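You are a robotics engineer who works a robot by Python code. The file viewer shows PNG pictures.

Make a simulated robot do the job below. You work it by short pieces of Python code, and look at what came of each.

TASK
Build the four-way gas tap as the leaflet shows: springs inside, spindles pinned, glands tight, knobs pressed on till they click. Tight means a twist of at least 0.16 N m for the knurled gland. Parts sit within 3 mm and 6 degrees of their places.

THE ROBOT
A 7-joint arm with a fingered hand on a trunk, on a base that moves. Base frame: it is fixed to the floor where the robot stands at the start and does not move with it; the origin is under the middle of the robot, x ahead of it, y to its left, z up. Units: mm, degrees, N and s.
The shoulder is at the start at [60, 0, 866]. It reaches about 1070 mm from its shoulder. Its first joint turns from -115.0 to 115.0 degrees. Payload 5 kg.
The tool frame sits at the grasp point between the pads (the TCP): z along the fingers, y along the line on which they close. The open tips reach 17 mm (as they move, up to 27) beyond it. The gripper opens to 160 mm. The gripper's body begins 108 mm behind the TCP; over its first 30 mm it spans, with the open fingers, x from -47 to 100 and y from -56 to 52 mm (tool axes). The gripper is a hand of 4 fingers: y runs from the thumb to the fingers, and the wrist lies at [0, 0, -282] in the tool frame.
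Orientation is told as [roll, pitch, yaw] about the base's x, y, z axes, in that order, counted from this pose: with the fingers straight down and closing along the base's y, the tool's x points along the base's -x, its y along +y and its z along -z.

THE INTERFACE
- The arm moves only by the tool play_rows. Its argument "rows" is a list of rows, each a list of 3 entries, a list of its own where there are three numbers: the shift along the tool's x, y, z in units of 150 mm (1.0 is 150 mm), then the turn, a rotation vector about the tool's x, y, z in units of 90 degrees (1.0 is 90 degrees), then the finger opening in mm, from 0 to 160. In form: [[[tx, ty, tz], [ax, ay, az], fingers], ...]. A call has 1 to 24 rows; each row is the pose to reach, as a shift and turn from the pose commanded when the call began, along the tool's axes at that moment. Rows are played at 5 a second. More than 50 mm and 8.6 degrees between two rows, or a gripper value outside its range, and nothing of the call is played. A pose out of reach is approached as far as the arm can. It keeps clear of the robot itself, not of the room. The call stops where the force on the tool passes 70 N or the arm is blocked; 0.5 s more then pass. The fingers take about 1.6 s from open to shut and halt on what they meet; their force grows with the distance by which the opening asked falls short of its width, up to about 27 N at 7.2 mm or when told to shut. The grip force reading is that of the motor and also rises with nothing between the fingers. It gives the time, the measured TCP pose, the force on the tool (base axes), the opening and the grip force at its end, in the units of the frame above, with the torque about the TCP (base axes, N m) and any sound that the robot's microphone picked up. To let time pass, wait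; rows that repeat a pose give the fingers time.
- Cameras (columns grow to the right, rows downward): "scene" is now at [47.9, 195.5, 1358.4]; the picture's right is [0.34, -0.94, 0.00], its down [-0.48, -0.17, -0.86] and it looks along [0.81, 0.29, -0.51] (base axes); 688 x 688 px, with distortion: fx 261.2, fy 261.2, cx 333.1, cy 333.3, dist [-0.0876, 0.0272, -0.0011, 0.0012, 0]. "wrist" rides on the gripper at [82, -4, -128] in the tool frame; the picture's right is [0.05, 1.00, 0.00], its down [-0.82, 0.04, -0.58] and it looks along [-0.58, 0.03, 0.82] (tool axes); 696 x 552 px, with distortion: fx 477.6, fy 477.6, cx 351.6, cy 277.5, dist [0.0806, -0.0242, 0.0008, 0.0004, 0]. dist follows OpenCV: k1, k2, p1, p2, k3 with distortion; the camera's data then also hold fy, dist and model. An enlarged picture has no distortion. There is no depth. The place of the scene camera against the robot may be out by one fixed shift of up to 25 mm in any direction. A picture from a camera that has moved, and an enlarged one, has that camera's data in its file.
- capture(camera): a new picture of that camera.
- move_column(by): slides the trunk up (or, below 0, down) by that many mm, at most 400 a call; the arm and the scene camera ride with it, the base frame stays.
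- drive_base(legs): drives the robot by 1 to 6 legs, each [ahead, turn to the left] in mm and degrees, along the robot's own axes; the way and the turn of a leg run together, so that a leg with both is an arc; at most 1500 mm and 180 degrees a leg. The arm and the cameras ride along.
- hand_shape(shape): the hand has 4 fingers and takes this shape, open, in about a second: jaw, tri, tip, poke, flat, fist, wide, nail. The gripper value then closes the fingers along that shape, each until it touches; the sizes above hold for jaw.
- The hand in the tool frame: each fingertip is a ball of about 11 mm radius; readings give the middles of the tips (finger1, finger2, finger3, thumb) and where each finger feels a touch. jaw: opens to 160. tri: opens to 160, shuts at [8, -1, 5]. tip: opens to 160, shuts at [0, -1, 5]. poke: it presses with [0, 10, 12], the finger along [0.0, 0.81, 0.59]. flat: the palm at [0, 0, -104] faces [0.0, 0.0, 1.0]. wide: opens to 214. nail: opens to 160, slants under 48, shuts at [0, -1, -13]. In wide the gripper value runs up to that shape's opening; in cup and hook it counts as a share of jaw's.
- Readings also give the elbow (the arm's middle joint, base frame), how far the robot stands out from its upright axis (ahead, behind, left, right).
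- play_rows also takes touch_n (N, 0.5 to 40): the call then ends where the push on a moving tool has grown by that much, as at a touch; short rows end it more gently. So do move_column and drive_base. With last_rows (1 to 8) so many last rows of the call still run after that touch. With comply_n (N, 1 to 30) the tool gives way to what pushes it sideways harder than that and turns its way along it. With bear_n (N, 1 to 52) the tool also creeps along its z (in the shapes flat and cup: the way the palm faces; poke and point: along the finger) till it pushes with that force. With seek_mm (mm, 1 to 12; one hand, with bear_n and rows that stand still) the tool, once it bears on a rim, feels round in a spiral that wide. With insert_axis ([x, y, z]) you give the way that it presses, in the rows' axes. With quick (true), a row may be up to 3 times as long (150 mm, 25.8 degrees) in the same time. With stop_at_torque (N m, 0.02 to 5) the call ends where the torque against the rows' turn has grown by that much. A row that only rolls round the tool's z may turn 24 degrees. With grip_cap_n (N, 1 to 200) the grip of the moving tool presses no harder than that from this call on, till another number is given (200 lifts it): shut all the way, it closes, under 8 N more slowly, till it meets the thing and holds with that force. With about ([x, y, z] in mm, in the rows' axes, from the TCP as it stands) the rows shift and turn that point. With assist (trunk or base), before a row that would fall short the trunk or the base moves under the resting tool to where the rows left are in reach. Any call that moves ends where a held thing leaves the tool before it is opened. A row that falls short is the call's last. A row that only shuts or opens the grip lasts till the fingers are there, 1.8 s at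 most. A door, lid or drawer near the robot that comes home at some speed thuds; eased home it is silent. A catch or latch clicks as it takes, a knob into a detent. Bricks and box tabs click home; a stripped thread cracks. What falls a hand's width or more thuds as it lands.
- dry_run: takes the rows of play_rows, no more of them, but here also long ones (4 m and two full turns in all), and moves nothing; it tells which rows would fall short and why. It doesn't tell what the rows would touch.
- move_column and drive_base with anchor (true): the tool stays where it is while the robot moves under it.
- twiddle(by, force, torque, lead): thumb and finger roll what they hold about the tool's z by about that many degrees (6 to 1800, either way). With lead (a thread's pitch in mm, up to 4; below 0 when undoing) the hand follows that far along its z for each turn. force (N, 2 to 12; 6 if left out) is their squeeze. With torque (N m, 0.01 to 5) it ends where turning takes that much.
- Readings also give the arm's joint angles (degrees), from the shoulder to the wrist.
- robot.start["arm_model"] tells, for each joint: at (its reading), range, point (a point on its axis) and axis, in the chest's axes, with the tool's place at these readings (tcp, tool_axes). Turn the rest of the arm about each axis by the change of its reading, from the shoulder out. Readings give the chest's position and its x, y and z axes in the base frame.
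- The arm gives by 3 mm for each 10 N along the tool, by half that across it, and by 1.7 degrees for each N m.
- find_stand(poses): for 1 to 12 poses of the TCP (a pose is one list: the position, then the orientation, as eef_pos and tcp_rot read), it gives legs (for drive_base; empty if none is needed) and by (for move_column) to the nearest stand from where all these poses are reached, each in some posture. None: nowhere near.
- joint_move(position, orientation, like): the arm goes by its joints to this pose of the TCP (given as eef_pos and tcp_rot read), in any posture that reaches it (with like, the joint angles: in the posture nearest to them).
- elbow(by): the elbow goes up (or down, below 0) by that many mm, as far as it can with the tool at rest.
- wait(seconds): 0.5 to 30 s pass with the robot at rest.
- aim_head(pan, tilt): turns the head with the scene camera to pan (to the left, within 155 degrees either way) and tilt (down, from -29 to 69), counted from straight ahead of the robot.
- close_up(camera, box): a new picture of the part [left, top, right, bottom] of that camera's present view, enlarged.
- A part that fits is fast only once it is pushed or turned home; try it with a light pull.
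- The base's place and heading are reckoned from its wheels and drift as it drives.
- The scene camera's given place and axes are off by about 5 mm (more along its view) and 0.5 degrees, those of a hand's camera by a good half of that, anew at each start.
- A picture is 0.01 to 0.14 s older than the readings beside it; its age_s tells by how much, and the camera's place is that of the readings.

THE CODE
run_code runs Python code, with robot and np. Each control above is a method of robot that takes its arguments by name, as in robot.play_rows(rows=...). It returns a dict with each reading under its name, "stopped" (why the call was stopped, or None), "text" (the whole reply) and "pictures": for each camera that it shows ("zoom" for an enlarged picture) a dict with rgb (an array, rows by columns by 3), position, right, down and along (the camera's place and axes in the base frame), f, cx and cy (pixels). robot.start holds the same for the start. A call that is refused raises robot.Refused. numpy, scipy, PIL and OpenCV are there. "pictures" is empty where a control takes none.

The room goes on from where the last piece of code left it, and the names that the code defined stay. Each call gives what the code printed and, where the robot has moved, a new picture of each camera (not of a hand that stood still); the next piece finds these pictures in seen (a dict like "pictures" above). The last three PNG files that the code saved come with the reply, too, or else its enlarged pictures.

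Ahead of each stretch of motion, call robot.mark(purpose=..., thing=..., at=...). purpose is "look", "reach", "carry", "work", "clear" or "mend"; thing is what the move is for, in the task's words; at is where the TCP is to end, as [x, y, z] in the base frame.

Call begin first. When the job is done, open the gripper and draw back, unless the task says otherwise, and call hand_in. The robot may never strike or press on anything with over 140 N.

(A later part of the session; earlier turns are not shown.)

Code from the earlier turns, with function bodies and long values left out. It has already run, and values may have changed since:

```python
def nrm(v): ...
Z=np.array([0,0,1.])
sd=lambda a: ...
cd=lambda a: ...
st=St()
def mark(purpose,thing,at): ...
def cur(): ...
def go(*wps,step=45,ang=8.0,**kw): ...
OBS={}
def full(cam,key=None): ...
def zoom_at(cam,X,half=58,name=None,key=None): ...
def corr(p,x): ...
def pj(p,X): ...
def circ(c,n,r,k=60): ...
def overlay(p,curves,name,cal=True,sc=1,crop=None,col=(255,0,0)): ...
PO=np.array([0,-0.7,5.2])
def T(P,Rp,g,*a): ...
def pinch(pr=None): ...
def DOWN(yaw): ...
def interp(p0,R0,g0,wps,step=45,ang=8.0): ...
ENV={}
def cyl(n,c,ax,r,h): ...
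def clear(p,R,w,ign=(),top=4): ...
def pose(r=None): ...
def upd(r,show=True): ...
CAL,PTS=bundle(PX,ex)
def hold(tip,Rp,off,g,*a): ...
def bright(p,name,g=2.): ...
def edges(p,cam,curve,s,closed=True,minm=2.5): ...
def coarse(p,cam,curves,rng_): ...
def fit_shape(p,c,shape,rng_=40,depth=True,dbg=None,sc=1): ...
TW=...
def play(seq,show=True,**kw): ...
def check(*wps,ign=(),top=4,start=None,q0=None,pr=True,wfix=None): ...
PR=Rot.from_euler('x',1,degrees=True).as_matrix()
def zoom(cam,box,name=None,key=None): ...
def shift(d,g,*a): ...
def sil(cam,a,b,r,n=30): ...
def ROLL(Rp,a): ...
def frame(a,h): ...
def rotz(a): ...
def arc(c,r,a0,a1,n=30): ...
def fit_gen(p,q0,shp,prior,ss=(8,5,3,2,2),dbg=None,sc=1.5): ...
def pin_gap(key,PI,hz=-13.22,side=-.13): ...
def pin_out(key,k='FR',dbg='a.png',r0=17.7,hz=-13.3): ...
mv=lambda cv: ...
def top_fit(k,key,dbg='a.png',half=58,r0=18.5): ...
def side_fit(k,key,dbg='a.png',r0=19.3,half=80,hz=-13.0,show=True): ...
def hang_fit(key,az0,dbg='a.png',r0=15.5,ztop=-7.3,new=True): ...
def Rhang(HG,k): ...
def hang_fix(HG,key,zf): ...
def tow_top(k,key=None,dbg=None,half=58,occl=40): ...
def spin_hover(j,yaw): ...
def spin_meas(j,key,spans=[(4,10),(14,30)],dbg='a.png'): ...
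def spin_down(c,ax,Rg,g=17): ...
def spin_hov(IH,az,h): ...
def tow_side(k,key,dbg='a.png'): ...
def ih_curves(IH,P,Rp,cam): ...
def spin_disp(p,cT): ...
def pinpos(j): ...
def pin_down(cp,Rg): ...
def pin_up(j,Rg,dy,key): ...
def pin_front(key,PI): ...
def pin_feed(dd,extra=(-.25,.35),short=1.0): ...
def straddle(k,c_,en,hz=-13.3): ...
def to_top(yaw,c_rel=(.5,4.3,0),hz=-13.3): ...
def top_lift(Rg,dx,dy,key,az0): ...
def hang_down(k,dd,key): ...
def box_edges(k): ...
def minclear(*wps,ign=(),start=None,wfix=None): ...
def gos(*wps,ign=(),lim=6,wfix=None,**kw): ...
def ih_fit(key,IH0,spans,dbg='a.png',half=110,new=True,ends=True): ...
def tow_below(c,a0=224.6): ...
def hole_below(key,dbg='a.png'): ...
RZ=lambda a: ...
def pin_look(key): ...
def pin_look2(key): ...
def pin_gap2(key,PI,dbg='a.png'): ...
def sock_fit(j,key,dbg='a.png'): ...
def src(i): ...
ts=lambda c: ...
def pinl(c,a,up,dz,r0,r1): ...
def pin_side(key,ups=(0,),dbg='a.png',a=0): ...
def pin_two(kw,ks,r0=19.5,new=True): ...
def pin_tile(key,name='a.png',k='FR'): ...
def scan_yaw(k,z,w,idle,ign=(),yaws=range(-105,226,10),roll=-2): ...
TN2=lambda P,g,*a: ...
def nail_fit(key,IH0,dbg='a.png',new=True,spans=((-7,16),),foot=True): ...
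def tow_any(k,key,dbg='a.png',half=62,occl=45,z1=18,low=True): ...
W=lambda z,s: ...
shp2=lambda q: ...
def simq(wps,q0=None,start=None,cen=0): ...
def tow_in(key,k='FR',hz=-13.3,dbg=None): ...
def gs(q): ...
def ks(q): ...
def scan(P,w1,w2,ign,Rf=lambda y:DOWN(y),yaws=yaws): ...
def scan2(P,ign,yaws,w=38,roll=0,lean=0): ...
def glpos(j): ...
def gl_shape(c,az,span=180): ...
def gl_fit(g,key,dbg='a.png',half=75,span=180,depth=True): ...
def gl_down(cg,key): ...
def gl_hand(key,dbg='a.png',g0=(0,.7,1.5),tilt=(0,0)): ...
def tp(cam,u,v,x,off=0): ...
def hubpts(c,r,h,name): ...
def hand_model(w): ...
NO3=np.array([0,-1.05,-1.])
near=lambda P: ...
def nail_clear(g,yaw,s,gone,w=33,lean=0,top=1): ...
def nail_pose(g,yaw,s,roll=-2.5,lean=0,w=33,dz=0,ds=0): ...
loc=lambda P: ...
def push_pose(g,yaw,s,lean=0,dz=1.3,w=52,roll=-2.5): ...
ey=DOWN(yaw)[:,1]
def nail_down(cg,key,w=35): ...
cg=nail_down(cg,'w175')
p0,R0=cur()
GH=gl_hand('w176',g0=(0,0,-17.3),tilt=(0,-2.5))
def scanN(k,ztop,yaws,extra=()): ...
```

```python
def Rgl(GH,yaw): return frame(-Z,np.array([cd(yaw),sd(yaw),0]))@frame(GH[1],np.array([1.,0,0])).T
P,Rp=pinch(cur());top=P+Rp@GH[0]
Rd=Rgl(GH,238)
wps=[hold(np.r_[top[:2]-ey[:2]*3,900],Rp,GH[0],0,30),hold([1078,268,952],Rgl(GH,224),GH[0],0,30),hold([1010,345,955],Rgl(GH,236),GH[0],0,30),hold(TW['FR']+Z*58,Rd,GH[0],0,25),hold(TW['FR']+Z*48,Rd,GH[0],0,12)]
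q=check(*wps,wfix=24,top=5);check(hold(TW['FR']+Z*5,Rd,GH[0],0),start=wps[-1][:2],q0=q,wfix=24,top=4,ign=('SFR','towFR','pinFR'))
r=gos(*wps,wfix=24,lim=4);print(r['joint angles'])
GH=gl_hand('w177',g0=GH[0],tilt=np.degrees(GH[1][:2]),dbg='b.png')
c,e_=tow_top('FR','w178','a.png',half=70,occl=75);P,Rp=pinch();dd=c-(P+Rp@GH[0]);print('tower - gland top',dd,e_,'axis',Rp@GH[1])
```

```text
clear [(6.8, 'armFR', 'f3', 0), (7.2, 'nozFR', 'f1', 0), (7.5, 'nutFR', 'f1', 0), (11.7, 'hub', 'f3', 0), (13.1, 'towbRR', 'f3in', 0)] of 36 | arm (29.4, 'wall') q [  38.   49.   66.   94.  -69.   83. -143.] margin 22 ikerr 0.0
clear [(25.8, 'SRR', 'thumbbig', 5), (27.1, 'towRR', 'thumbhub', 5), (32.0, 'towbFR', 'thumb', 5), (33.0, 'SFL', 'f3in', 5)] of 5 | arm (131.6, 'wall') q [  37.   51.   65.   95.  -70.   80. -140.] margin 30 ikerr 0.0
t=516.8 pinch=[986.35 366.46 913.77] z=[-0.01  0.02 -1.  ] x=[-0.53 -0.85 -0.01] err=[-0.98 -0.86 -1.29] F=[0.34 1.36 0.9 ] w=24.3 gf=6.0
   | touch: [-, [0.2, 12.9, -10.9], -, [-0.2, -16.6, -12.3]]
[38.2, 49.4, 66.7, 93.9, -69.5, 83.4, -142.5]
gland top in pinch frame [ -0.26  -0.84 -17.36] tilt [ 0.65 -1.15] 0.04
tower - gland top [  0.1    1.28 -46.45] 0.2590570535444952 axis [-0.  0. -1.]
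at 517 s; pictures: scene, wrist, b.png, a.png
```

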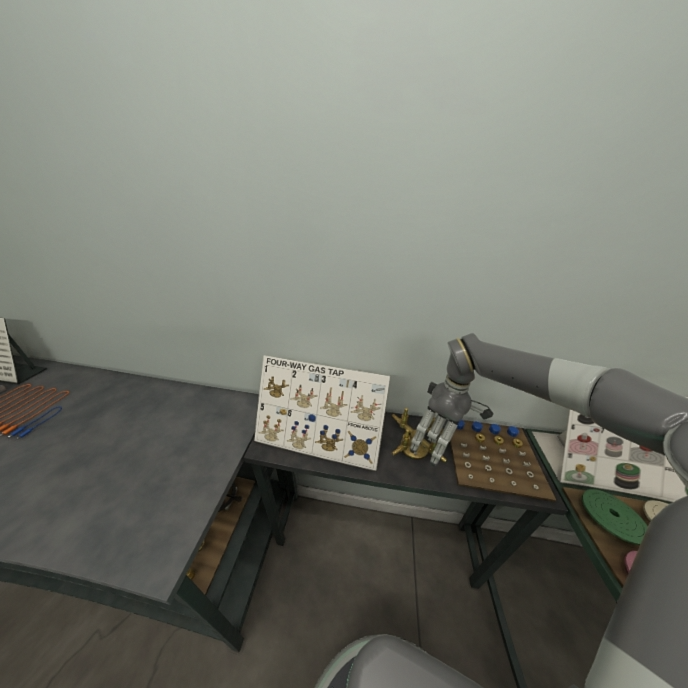

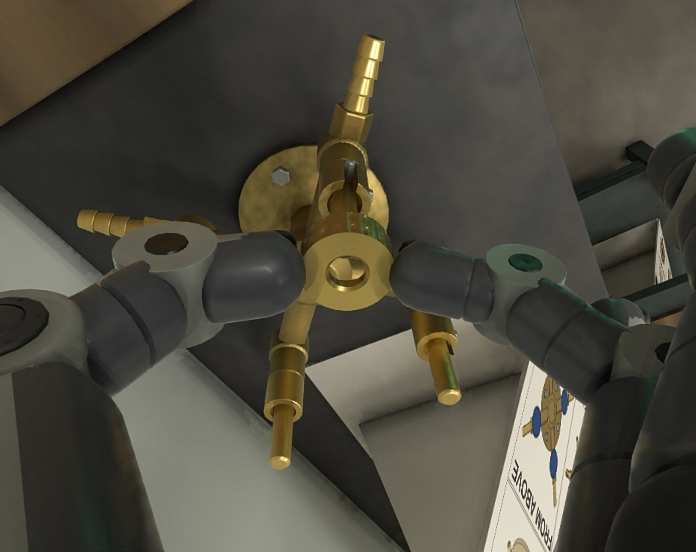

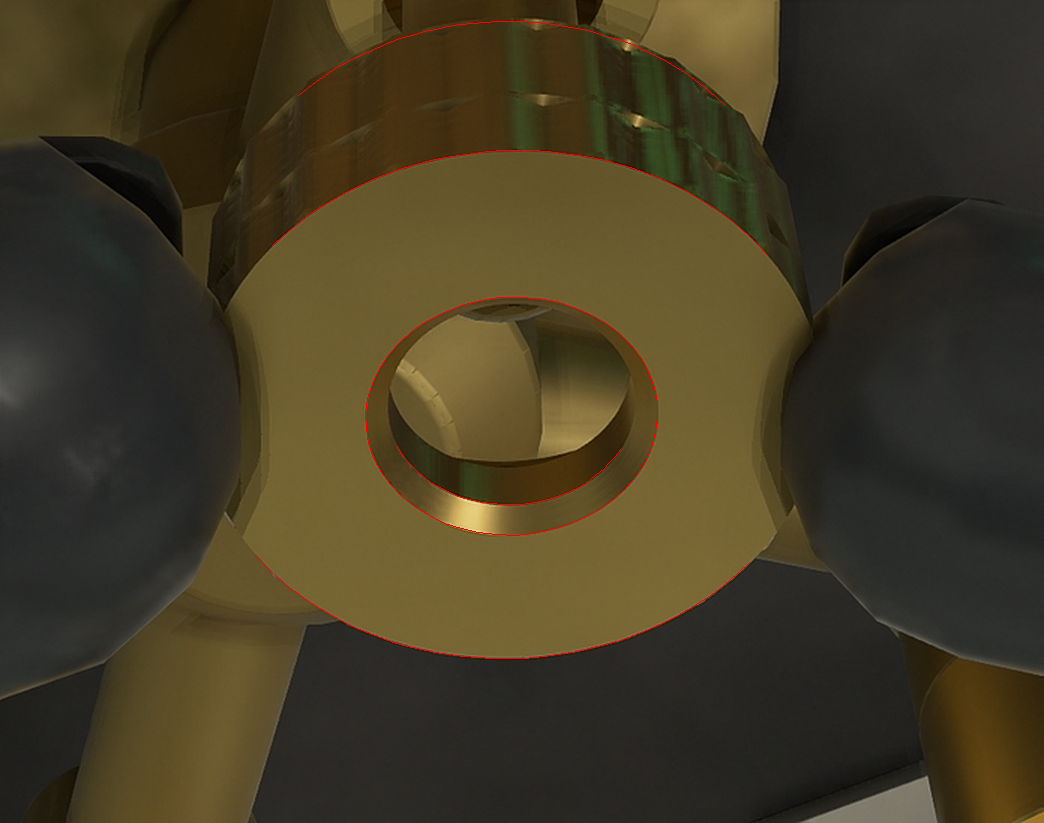

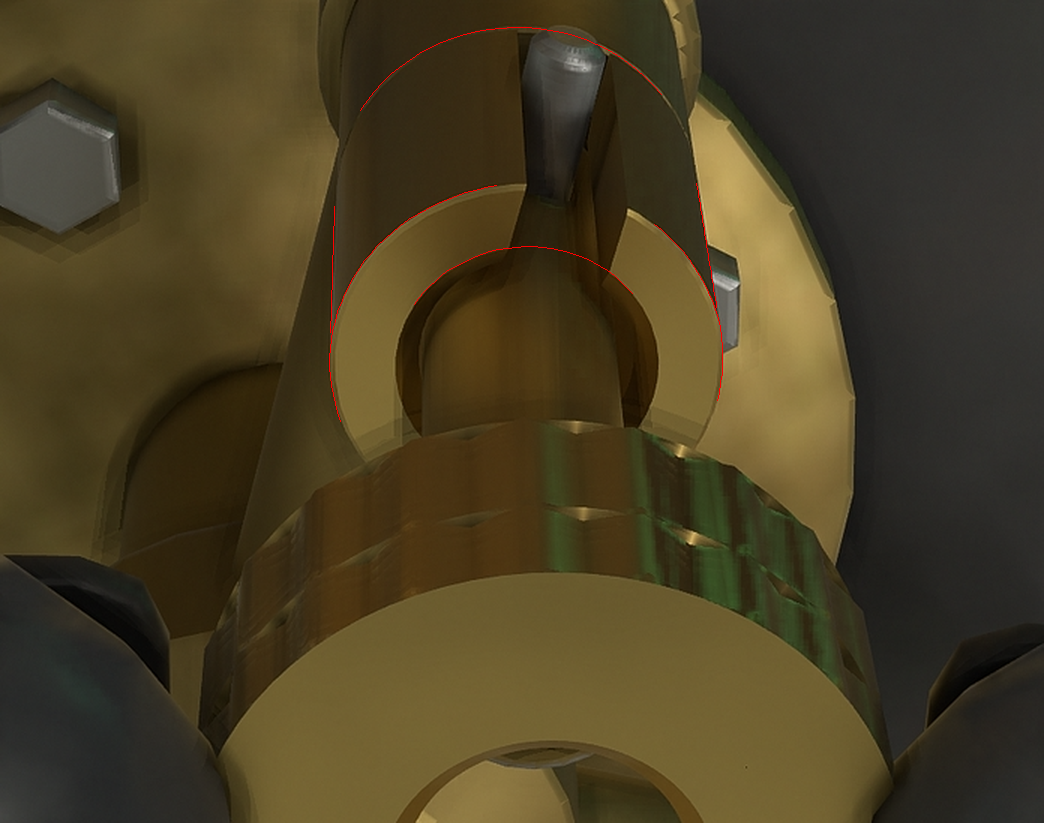

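```python
import inspect
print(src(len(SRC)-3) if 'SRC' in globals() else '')
print(st.r['text'])
print(pose(),cur(),GH,dd)
p=full('wrist');bright(p,'a.png',1.3)
p=full('scene');bright(p,'b.png',1.0)
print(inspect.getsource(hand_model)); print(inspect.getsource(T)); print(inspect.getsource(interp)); print(PO,PR,NO3)
```

```text
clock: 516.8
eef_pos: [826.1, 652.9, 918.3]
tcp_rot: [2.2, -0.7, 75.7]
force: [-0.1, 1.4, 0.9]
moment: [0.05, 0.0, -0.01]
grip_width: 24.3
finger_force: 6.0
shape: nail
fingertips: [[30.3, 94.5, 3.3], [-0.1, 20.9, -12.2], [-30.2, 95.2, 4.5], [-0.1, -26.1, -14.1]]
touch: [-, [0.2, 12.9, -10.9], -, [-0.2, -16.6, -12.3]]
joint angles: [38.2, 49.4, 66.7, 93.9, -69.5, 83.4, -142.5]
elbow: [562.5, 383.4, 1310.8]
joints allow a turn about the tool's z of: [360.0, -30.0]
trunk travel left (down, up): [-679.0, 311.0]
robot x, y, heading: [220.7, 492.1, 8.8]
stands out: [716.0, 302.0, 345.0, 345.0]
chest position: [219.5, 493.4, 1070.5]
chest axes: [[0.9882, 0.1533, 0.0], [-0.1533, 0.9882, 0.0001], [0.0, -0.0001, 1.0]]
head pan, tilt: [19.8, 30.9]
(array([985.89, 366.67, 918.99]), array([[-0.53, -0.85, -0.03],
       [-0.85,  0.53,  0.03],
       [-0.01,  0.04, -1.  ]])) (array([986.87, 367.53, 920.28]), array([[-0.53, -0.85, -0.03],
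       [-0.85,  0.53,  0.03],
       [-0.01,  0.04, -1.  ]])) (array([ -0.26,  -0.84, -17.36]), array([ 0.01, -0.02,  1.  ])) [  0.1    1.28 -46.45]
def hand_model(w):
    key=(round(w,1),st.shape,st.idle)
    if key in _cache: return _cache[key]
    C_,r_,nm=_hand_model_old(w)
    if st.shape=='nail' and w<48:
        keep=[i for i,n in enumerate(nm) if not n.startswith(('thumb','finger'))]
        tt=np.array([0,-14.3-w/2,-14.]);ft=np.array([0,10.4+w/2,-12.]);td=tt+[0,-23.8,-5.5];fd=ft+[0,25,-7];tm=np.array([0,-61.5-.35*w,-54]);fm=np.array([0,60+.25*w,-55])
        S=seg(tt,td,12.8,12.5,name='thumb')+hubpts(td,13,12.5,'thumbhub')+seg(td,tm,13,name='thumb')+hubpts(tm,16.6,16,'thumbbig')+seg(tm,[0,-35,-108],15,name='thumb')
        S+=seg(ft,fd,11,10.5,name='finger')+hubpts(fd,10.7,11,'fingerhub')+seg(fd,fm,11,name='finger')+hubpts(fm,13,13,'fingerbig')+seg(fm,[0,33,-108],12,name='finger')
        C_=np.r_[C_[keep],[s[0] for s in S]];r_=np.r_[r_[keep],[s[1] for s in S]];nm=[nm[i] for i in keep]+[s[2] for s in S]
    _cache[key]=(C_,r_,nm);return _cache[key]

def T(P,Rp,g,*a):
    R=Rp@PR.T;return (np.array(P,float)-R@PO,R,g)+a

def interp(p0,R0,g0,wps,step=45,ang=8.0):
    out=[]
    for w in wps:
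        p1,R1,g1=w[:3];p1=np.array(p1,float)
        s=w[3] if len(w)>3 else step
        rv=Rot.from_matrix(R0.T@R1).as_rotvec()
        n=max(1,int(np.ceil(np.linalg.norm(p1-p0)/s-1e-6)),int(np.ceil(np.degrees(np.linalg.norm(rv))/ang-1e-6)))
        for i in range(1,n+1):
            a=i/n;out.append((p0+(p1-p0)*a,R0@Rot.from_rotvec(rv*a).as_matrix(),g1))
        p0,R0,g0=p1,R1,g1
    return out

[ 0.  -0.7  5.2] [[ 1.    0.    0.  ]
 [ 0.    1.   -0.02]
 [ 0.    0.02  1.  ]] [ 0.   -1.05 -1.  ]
at 517 s; pictures: a.png, b.png
```

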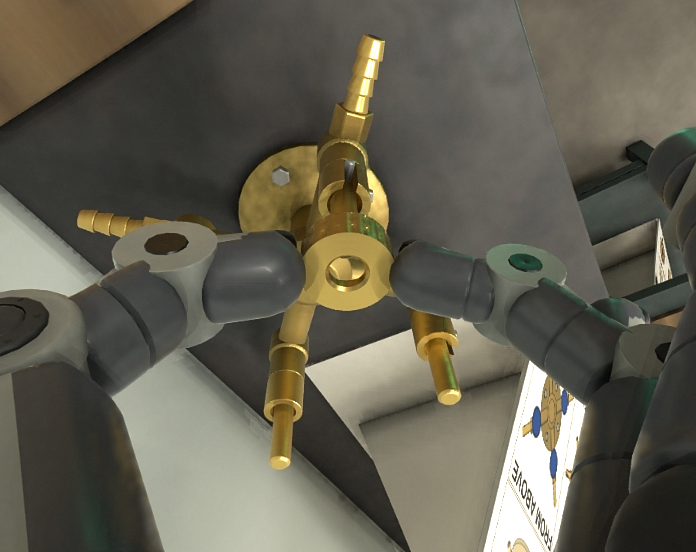

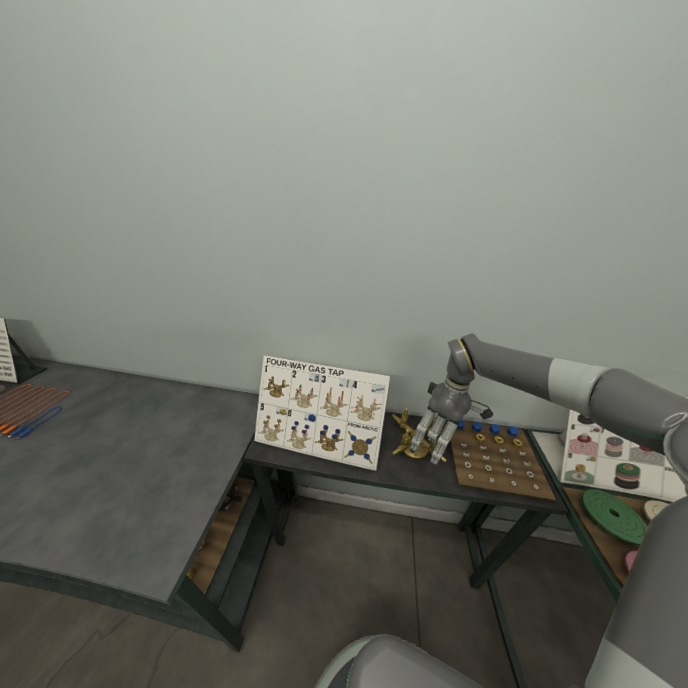

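```python
z=zoom('scene',[250,395,320,465],'a.png');z=zoom('scene',[310,405,385,480],'b.png')
print([k for k in OBS.keys() if 'lea' in k.lower()])
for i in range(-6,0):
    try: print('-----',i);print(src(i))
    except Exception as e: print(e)
```

```text
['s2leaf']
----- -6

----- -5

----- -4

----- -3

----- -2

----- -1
at 517 s; pictures: a.png, b.png
```

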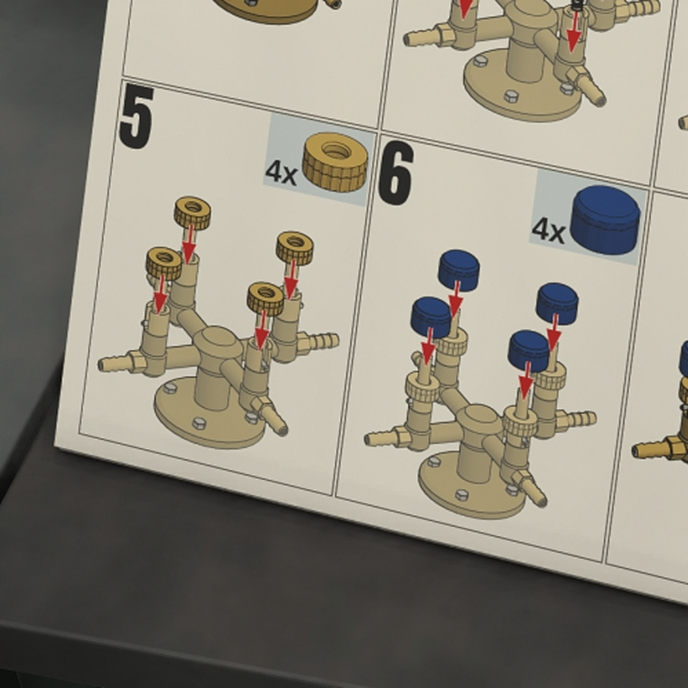

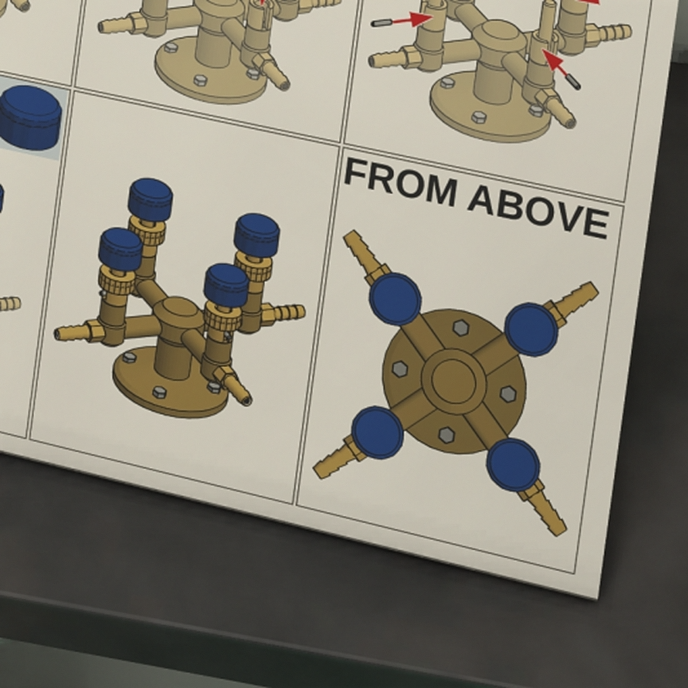

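```python
mark('carry','gland',TW['FR']+Z*5)
d=np.r_[dd[:2],0]
r=go(shift(d-Z*4,0,4),shift(d-Z*32,0,4),shift(d-Z*42,0,1.5),touch_n=3)
print(r['stopped'],r['force'],r.get('sound'))
GH1=gl_hand('gl0_seat',g0=GH[0],tilt=(0.5,-1.2))
P,Rp=pinch();print('gland top rel tower',P+Rp@GH1[0]-TW['FR'])
p=full('wrist');bright(p,'b.png',1.3)
```

```text
t=520.1 pinch=[987.65 367.89 879.01] z=[-0.01  0.02 -1.  ] x=[-0.53 -0.85 -0.01] err=[ 0.23 -0.71  5.95] F=[-1.26 -0.01  1.7 ] w=23.8 gf=6.2
   | touch: [-, [0.2, 12.6, -7.4], -, [-0.1, -15.6, -10.1]]
   | stopped in row 14: the force on the tool changed by as much as was asked; the commanded pose now lies on the row's line, as far along as the tool got
stopped in row 14: the force on the tool changed by as much as was asked; the commanded pose now lies on the row's line, as far along as the tool got [-1.2, -0.4, 1.7] None
gland top in pinch frame [ -0.08   0.44 -15.25] tilt [ 1.5  -1.61] 0.29
gland top rel tower [-0.81  1.16  9.67]
at 520 s; pictures: scene, wrist, a.png, b.png
```

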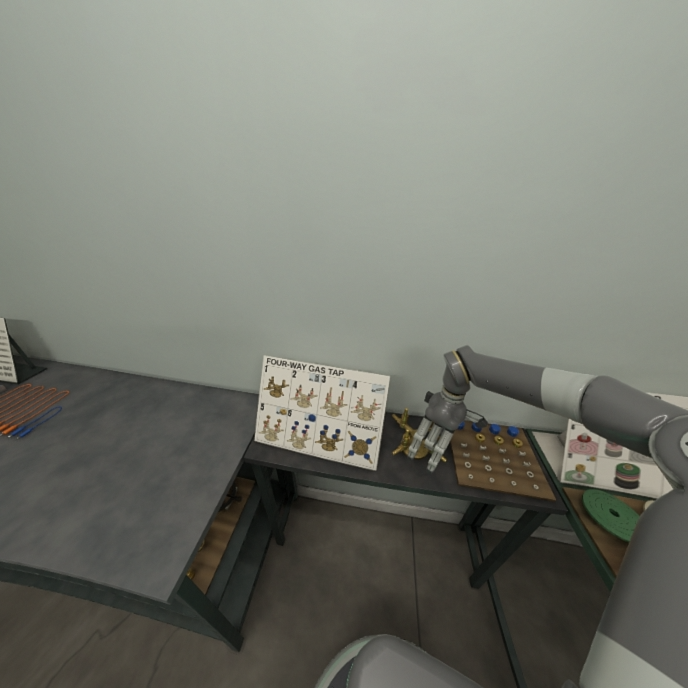

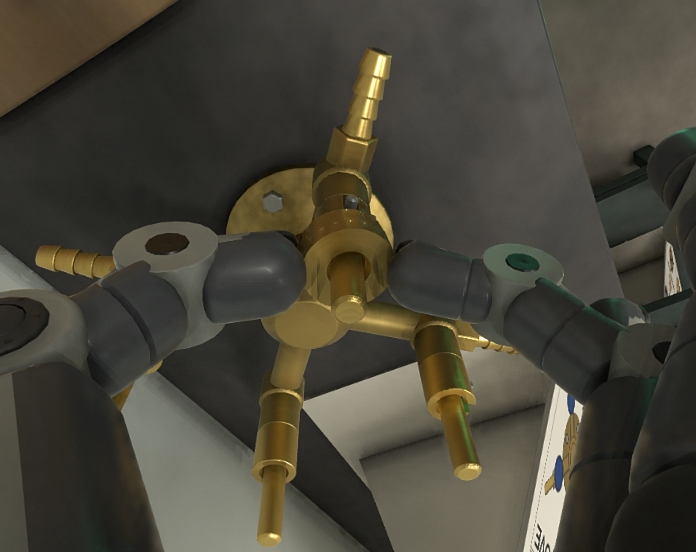

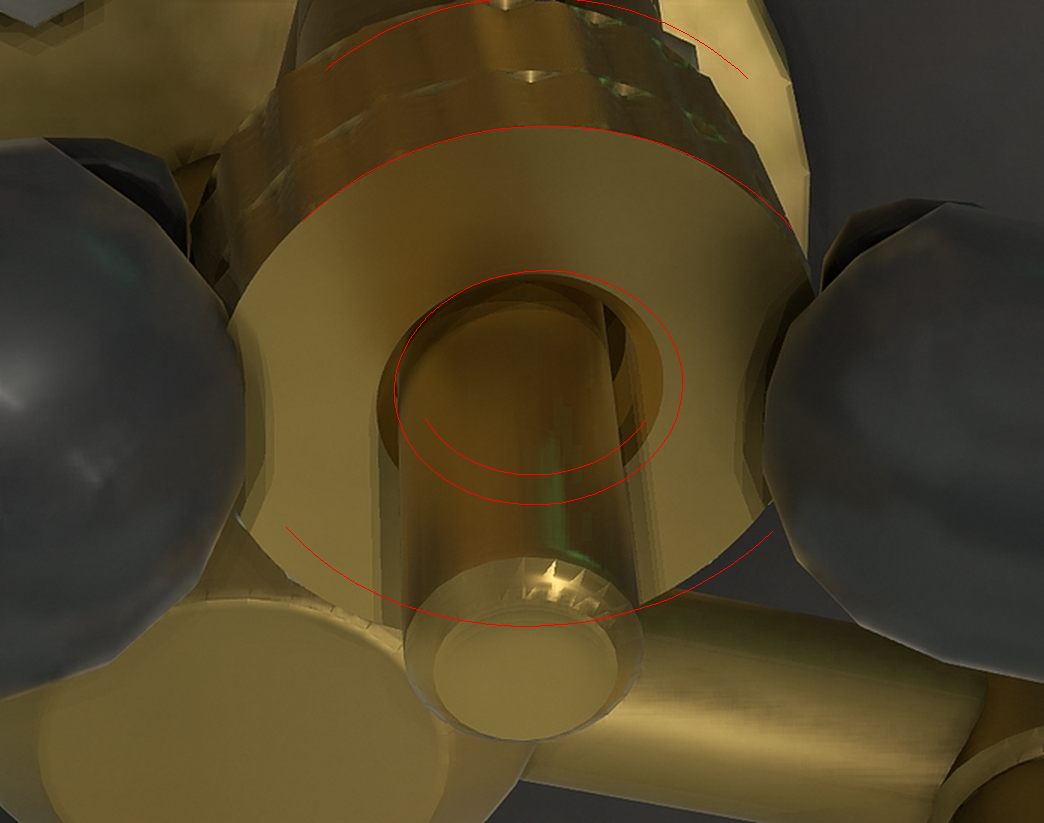

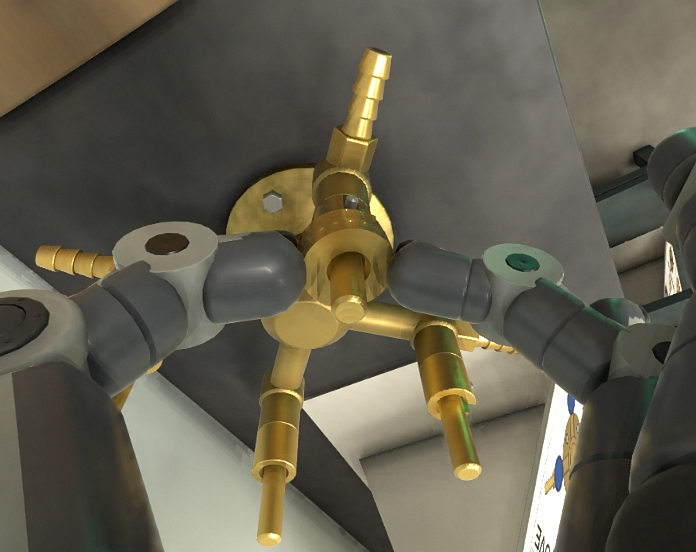

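```python
def gl_on(k,key,dbg='a.png',h0=9,half=85,pr=True):
    p=zoom_at('wrist',TW[k]+Z*(h0+1),half,None,key);cam=corr(p,CAL)
    vd=nrm(TW[k]-cam['position']);az=np.degrees(np.arctan2(-vd[1],-vd[0]))
    sp=lambda c:[circ(c,Z,3.7,40),arc(c-Z*1.2,5,az+95,az+265)]+sil(cam,c-Z*2,c-Z*14,5)
    cs,u,e1,s=fit_shape(p,TW[k]+Z*29.5,sp,70,depth=False)
    def gs(q):
        c=cs+np.r_[q[:2],q[2]-29.5]
        return [arc(c,14.3,az-55,az+55,40),arc(c,14.3,az+118,az+148,14),arc(c,14.3,az-148,az-118,14),arc(c,6.72,az-105,az+105,40),arc(c-Z*11.8,14.25,az-40,az+40,30)]
    q,e2=min((fit_gen(p,[0,0,h],gs,[.3,.3,.02],ss=(10,6,3,2,2)) for h in (h0-3,h0-1.5,h0,h0+1.5,h0+3)),key=lambda a:a[1])
    if dbg: overlay(p,sp(cs)+gs(q),dbg,sc=1.5)
    P,Rp=pinch(p['tcp']);c=cs+np.r_[q[:2],q[2]-29.5]
    if pr: print('spindle top-TW',cs-TW[k],round(e1,2),'| gland rel spindle',q,round(e2,2),'| gland top in pinch frame',Rp.T@(c-P))
    return c,q
c,q=gl_on('FR','gl0_on')
print(st.r['text'])
```

```text
spindle top-TW [ 0.41  0.37 29.88] 0.7 | gland rel spindle [-0.06  0.67  4.1 ] 0.48 | gland top in pinch frame [ -0.53  -0.71 -10.09]
clock: 520.1
eef_pos: [825.2, 653.8, 883.7]
tcp_rot: [2.2, -0.8, 75.7]
force: [-1.2, -0.4, 1.7]
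moment: [0.0, 0.03, -0.02]
grip_width: 23.8
finger_force: 6.2
shape: nail
fingertips: [[30.3, 94.5, 3.3], [-0.2, 20.9, -13.0], [-30.2, 95.2, 4.5], [-0.1, -26.1, -14.1]]
touch: [-, [0.2, 12.6, -7.4], -, [-0.1, -15.6, -10.1]]
joint angles: [37.1, 51.8, 64.6, 95.4, -70.5, 79.4, -139.6]
elbow: [573.8, 384.8, 1296.5]
joints allow a turn about the tool's z of: [360.0, -30.0]
trunk travel left (down, up): [-680.0, 310.0]
robot x, y, heading: [220.7, 492.1, 8.8]
stands out: [716.0, 302.0, 345.0, 345.0]
chest position: [219.3, 493.4, 1070.5]
chest axes: [[0.9882, 0.1533, 0.0001], [-0.1533, 0.9882, 0.0], [-0.0001, 0.0, 1.0]]
head pan, tilt: [19.8, 30.9]
stopped in row 14: the force on the tool changed by as much as was asked; the commanded pose now lies on the row's line, as far along as the tool got
at 520 s; pictures: a.png
```

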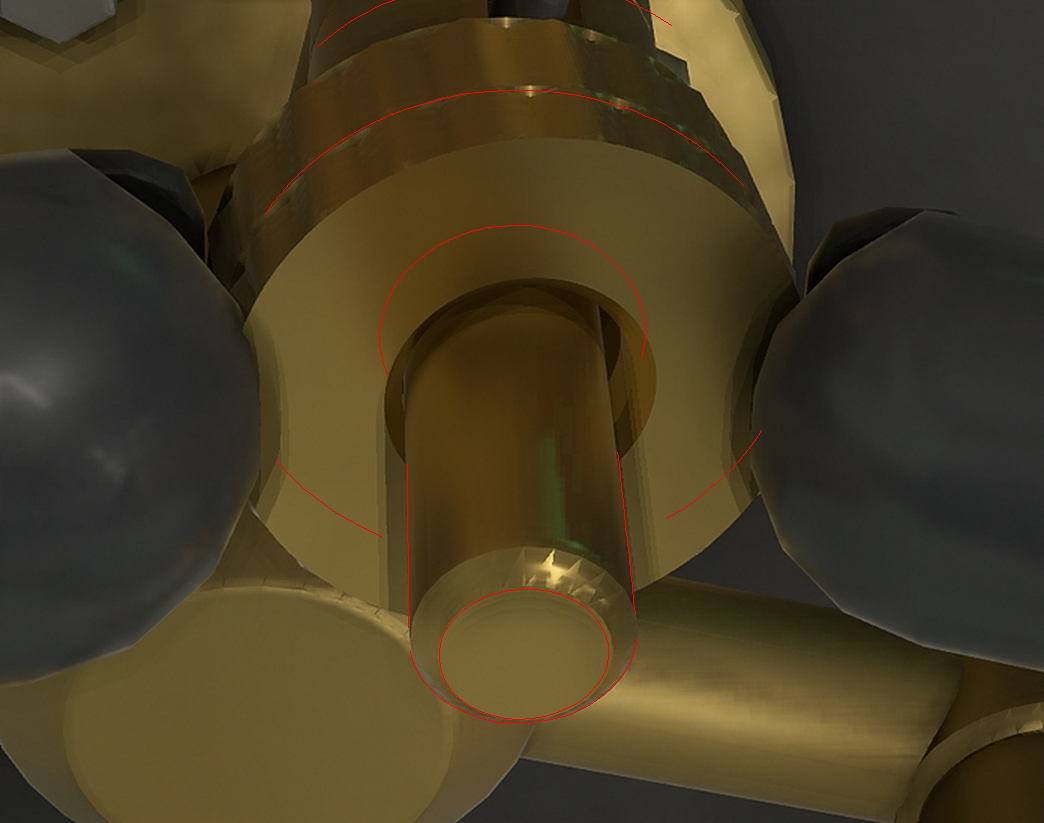

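```python
def inl(p,cam,curves,tol=1.0):
    n=0;N=0
    for cv in curves:
        t,nn,ok=edges(p,cam,cv,2,minm=1.2);d=((pj(cam,cv)-t)*nn).sum(1);n+=((np.abs(d)<tol)&ok).sum();N+=len(cv)
    return n/N
def gl_on(k,key,dbg='a.png',h0=9,half=85,pr=True,p=None):
    p=p or zoom_at('wrist',TW[k]+Z*(h0+1),half,None,key);cam=corr(p,CAL)
    vd=nrm(TW[k]-cam['position']);az=np.degrees(np.arctan2(-vd[1],-vd[0]))
    sp=lambda c:[circ(c,Z,3.7,40),arc(c-Z*1.2,5,az+95,az+265)]+sil(cam,c-Z*2,c-Z*14,5)
    cs,u,e1,s=fit_shape(p,TW[k]+Z*29.5,sp,70,depth=False)
    def gs(q):
        c=cs+np.r_[q[:2],q[2]-29.5]
        return [arc(c,14.3,az-55,az+55,40),arc(c,14.3,az+118,az+148,14),arc(c,14.3,az-148,az-118,14),arc(c,6.72,az-105,az+105,40),arc(c-Z*11.8,14.25,az-40,az+40,30)]
    F=[fit_gen(p,[0,0,h],gs,[.3,.3,.02],ss=(10,6,3,2,2)) for h in (h0-4.5,h0-3,h0-1.5,h0,h0+1.5,h0+3)]
    q,e2=max(F,key=lambda a:inl(p,cam,gs(a[0])))
    if dbg: overlay(p,sp(cs)+gs(q),dbg,sc=1.5)
    P,Rp=pinch(p['tcp']);c=cs+np.r_[q[:2],q[2]-29.5]
    if pr: print('spindle top-TW',cs-TW[k],round(e1,2),'| gland rel spindle',q,round(e2,2),round(inl(p,cam,gs(q)),2),'| gland top in pinch frame',Rp.T@(c-P))
    return c,q
c,q=gl_on('FR','gl0_on')
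```

```text
spindle top-TW [ 0.4   0.34 29.86] 0.73 | gland rel spindle [-1.02 -1.5  12.91] 0.66 0.33 | gland top in pinch frame [  1.73  -0.87 -18.91]
at 520 s; pictures: a.png
```

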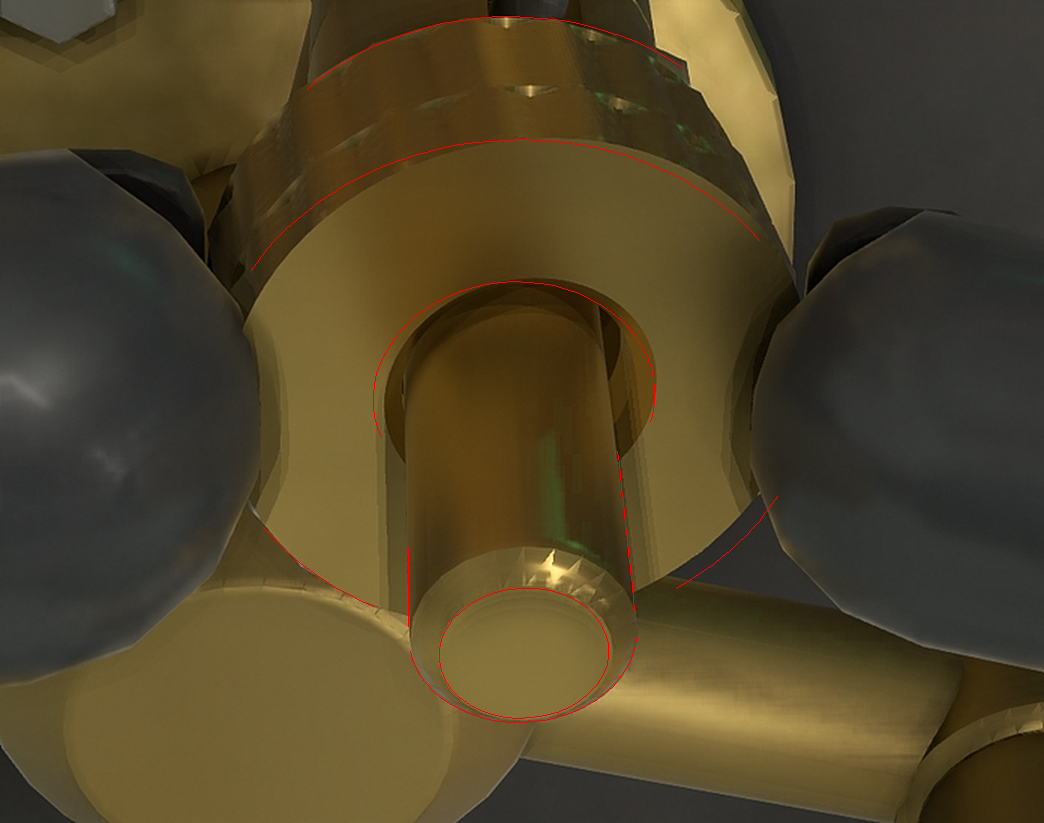

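```python
def gl_free(k,key,dbg='a.png',h0=9,half=85,p=None,tp=.03):
    p=p or zoom_at('wrist',TW[k]+Z*(h0+1),half,None,key);cam=corr(p,CAL)
    vd=nrm(TW[k]-cam['position']);az=np.degrees(np.arctan2(-vd[1],-vd[0]))
    sp=lambda c:[circ(c,Z,3.7,40),arc(c-Z*1.2,5,az+95,az+265)]+sil(cam,c-Z*2,c-Z*14,5)
    cs,u,e1,s=fit_shape(p,TW[k]+Z*29.5,sp,70,depth=False)
    P,Rp=pinch(p['tcp']);x0=np.array([cd(az),sd(az),0])
    def geo(q): return cs+np.r_[q[:2],q[2]-29.5],nrm(np.r_[q[3:5]/57.3,1])
    def gs(q):
        c,a=geo(q);x=nrm(x0-a*(x0@a));y=np.cross(a,x)
        A=lambda a0,a1,n=30:np.outer(cd(np.linspace(a0,a1,n)),x)+np.outer(sd(np.linspace(a0,a1,n)),y)
        return [c+14.3*A(-55,55,40),c+14.3*A(120,148,20),c+14.3*A(-148,-120,20),c+6.72*A(-115,115,50),c-a*11.8+14.25*A(-40,40,30)]
    F=[]
    for h in (h0-3,h0,h0+3):
        q=np.array([0,0,h,0,0.]);d,_=coarse(p,cam,gs(q)[:4],60);zc=(geo(q)[0]-cam['position'])@cam['along'];q[:3]+=(d[0]*cam['right']+d[1]*cam['down'])*zc/cam['f']
        F.append(fit_gen(p,q,gs,[.03,.03,.03,tp,tp],ss=(14,10,6,3,2,2)))
    q,e2=max(F,key=lambda a:inl(p,cam,gs(a[0])))
    if dbg: overlay(p,sp(cs)+gs(q),dbg,sc=1.5)
    c,a=geo(q)
    print('spindle top-TW',cs-TW[k],round(e1,2),'| gland rel spindle',q,round(e2,2),round(inl(p,cam,gs(q)),2),'| gland top in pinch frame',Rp.T@(c-P))
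    return c,q
c,q=gl_free('FR','gl0_on')
z=zoom_at('scene',TW['FR']+Z*5,20,'b.png')
```

```text
spindle top-TW [ 0.4   0.35 29.86] 0.73 | gland rel spindle [-0.86 -0.46 11.09 -6.43  3.9 ] 0.25 0.94 | gland top in pinch frame [  0.79  -0.49 -17.07]
at 520 s; pictures: a.png, b.png
```

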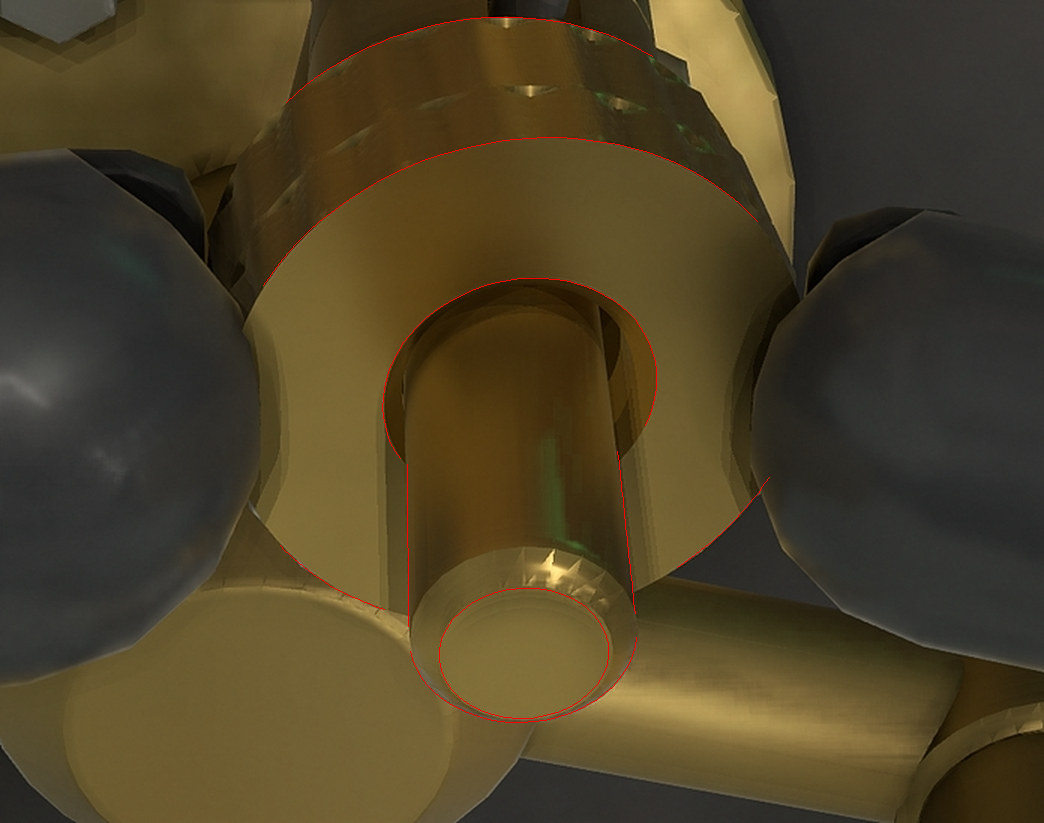

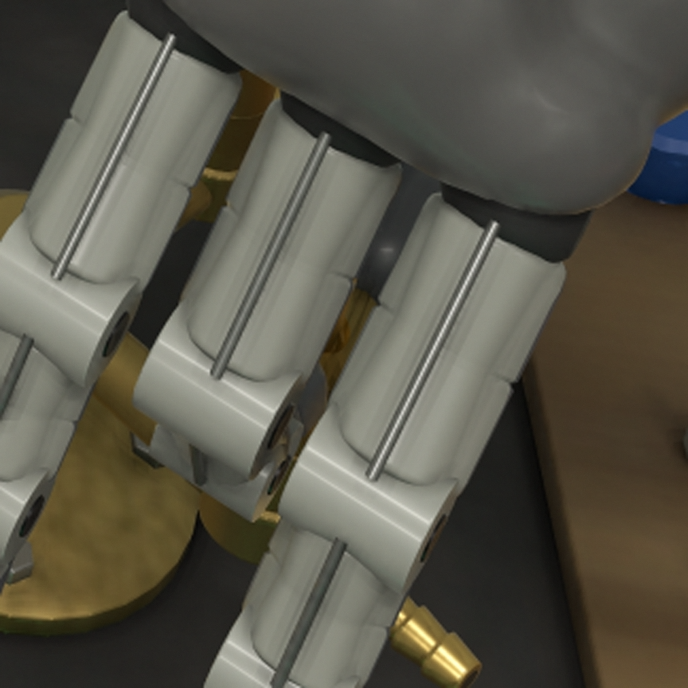

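```python
mark('work','gland',TW['FR']+Z*5)
r=play([(cur()[0],cur()[1],35)],grip_cap_n=25)
c,q=gl_free('FR','gl0_on2')
print(r['fingertips'])
```

```text
t=521.6 pinch=[988.76 369.68 877.65] z=[-0.01  0.02 -1.  ] x=[-0.53 -0.85 -0.01] err=[ 1.33  1.08 -1.09] F=[ 0.3  -1.36 -1.  ] w=35.6 gf=0.1
   | mean force: [0.04, -0.01, 0.79]
spindle top-TW [ 1.81  0.76 30.59] 0.74 | gland rel spindle [-0.4   0.48  9.16  0.47  0.51] 0.25 0.97 | gland top in pinch frame [  0.73  -1.37 -17.24]
[[29.7, 121.2, -12.1], [0.0, 28.0, -11.6], [-30.8, 123.0, -12.5], [0.1, -30.4, -14.0]]
at 522 s; pictures: scene, wrist, a.png
```

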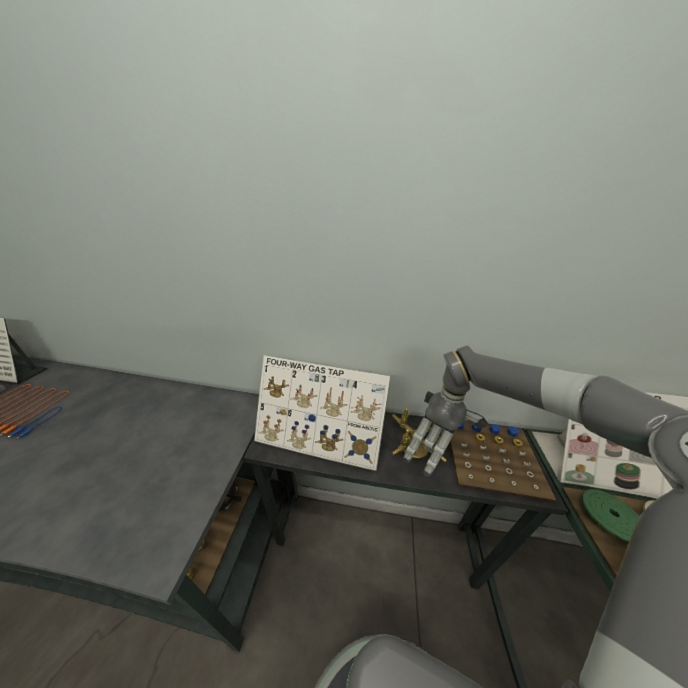

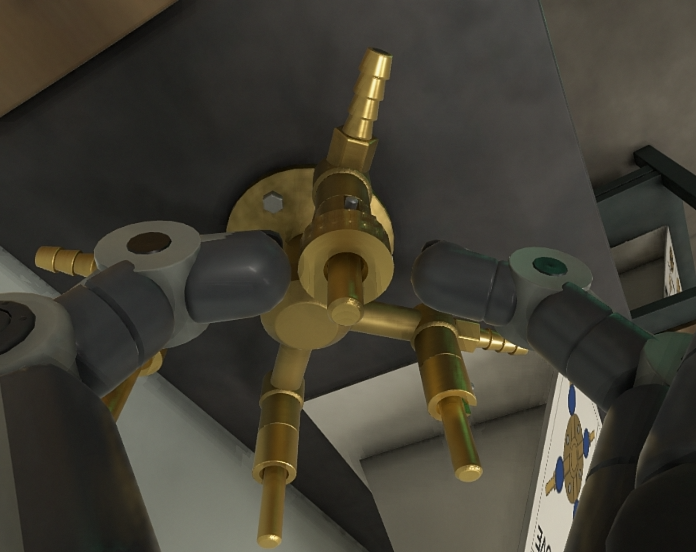

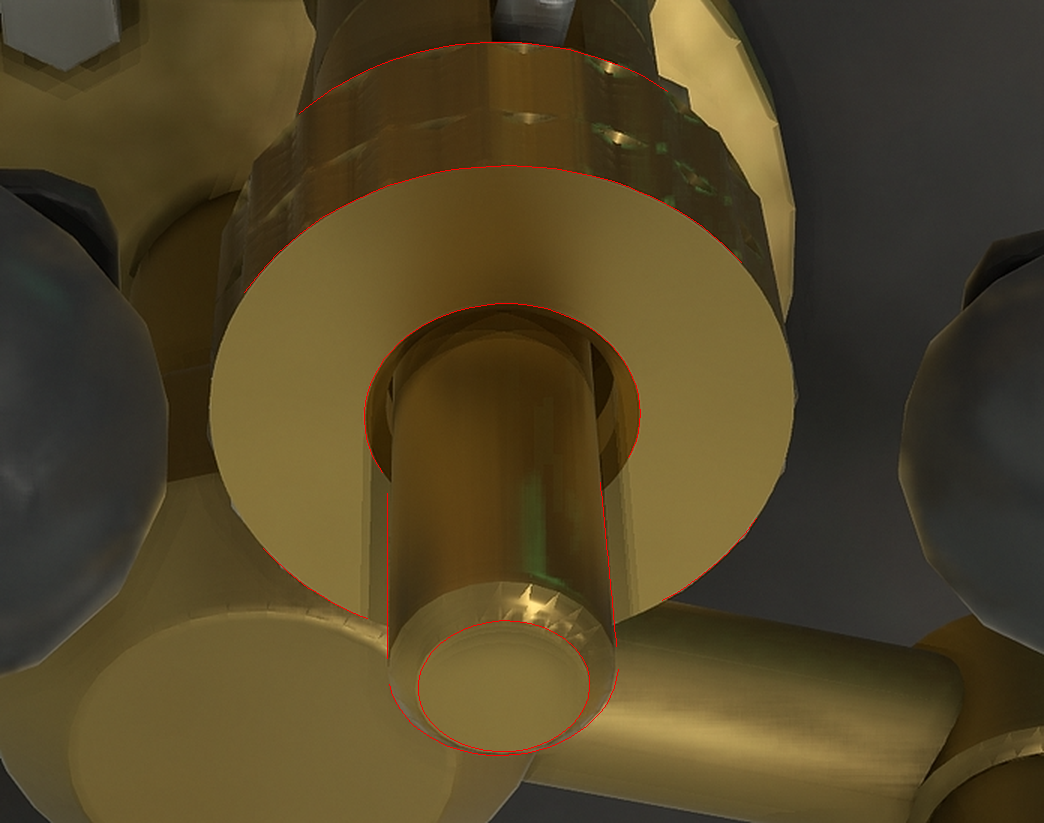

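```python
P,Rp=pinch();d=c-(P+Rp@np.array([0,-.9,-23.3]));print(d)
st.idle=125
print(minclear(shift(d,35),ign=('SFR','towFR','pinFR')))
r=go(shift(d,35,8),touch_n=4)
c0,q0_=gl_free('FR','gl0_pre',dbg=None)
def tw(**kw):
    c_=st.cmd;r=robot.twiddle(**kw);st.tgt=None;upd(r,False);st.cmd=None;st.g=r['grip_width'];print(r['text']);return r
r=tw(by=360,force=6,lead=1.5)
c,q=gl_free('FR','gl0_t1',h0=8)
```

```text
[-0.05 -0.73 -6.08]
(25.0, 'SRR', 'thumbbig')
t=522.3 pinch=[988.83 368.79 872.53] z=[-0.01  0.02 -1.  ] x=[-0.53 -0.85 -0.01] err=[ 1.46  0.91 -0.13] F=[0.19 0.25 0.3 ] w=35.7 gf=0.1
spindle top-TW [ 2.21  0.84 30.77] 0.8 | gland rel spindle [-0.48  0.31  9.42  0.51  0.57] 0.25 0.94 | gland top in pinch frame [ -0.15  -1.03 -22.79]
clock: 552.0
eef_pos: [825.0, 653.3, 873.2]
tcp_rot: [1.5, -0.2, 42.1]
force: [-0.1, 0.4, 0.9]
mean force: [-2.66, -1.44, -0.19]
moment: [-0.01, -0.04, 0.0]
grip_width: 34.7
finger_force: 0.0
shape: nail
fingertips: [[29.8, 122.8, -13.3], [0.0, 28.0, -11.6], [-30.0, 125.3, -14.7], [0.1, -30.4, -14.0]]
joint angles: [33.3, 46.3, 56.0, 97.3, -61.4, 71.1, -106.8]
elbow: [561.7, 408.0, 1321.1]
trunk travel left (down, up): [-680.0, 310.0]
robot x, y, heading: [220.8, 492.1, 8.8]
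stands out: [687.0, 302.0, 345.0, 345.0]
chest position: [219.5, 493.5, 1070.5]
chest axes: [[0.9882, 0.1534, -0.0001], [-0.1534, 0.9882, 0.0], [0.0001, 0.0, 1.0]]
head pan, tilt: [19.8, 30.9]
fingers rolled: 88.0
strokes: 4
stopped: it turns too hard, or the strokes slip, at about 1.98 N m
spindle top-TW [ 0.27  0.66 29.89] 0.68 | gland rel spindle [-0.48 -0.04  9.45  0.7   0.09] 0.26 0.93 | gland top in pinch frame [ -2.72  -1.04 -26.68]
at 552 s; pictures: scene, wrist, a.png
```

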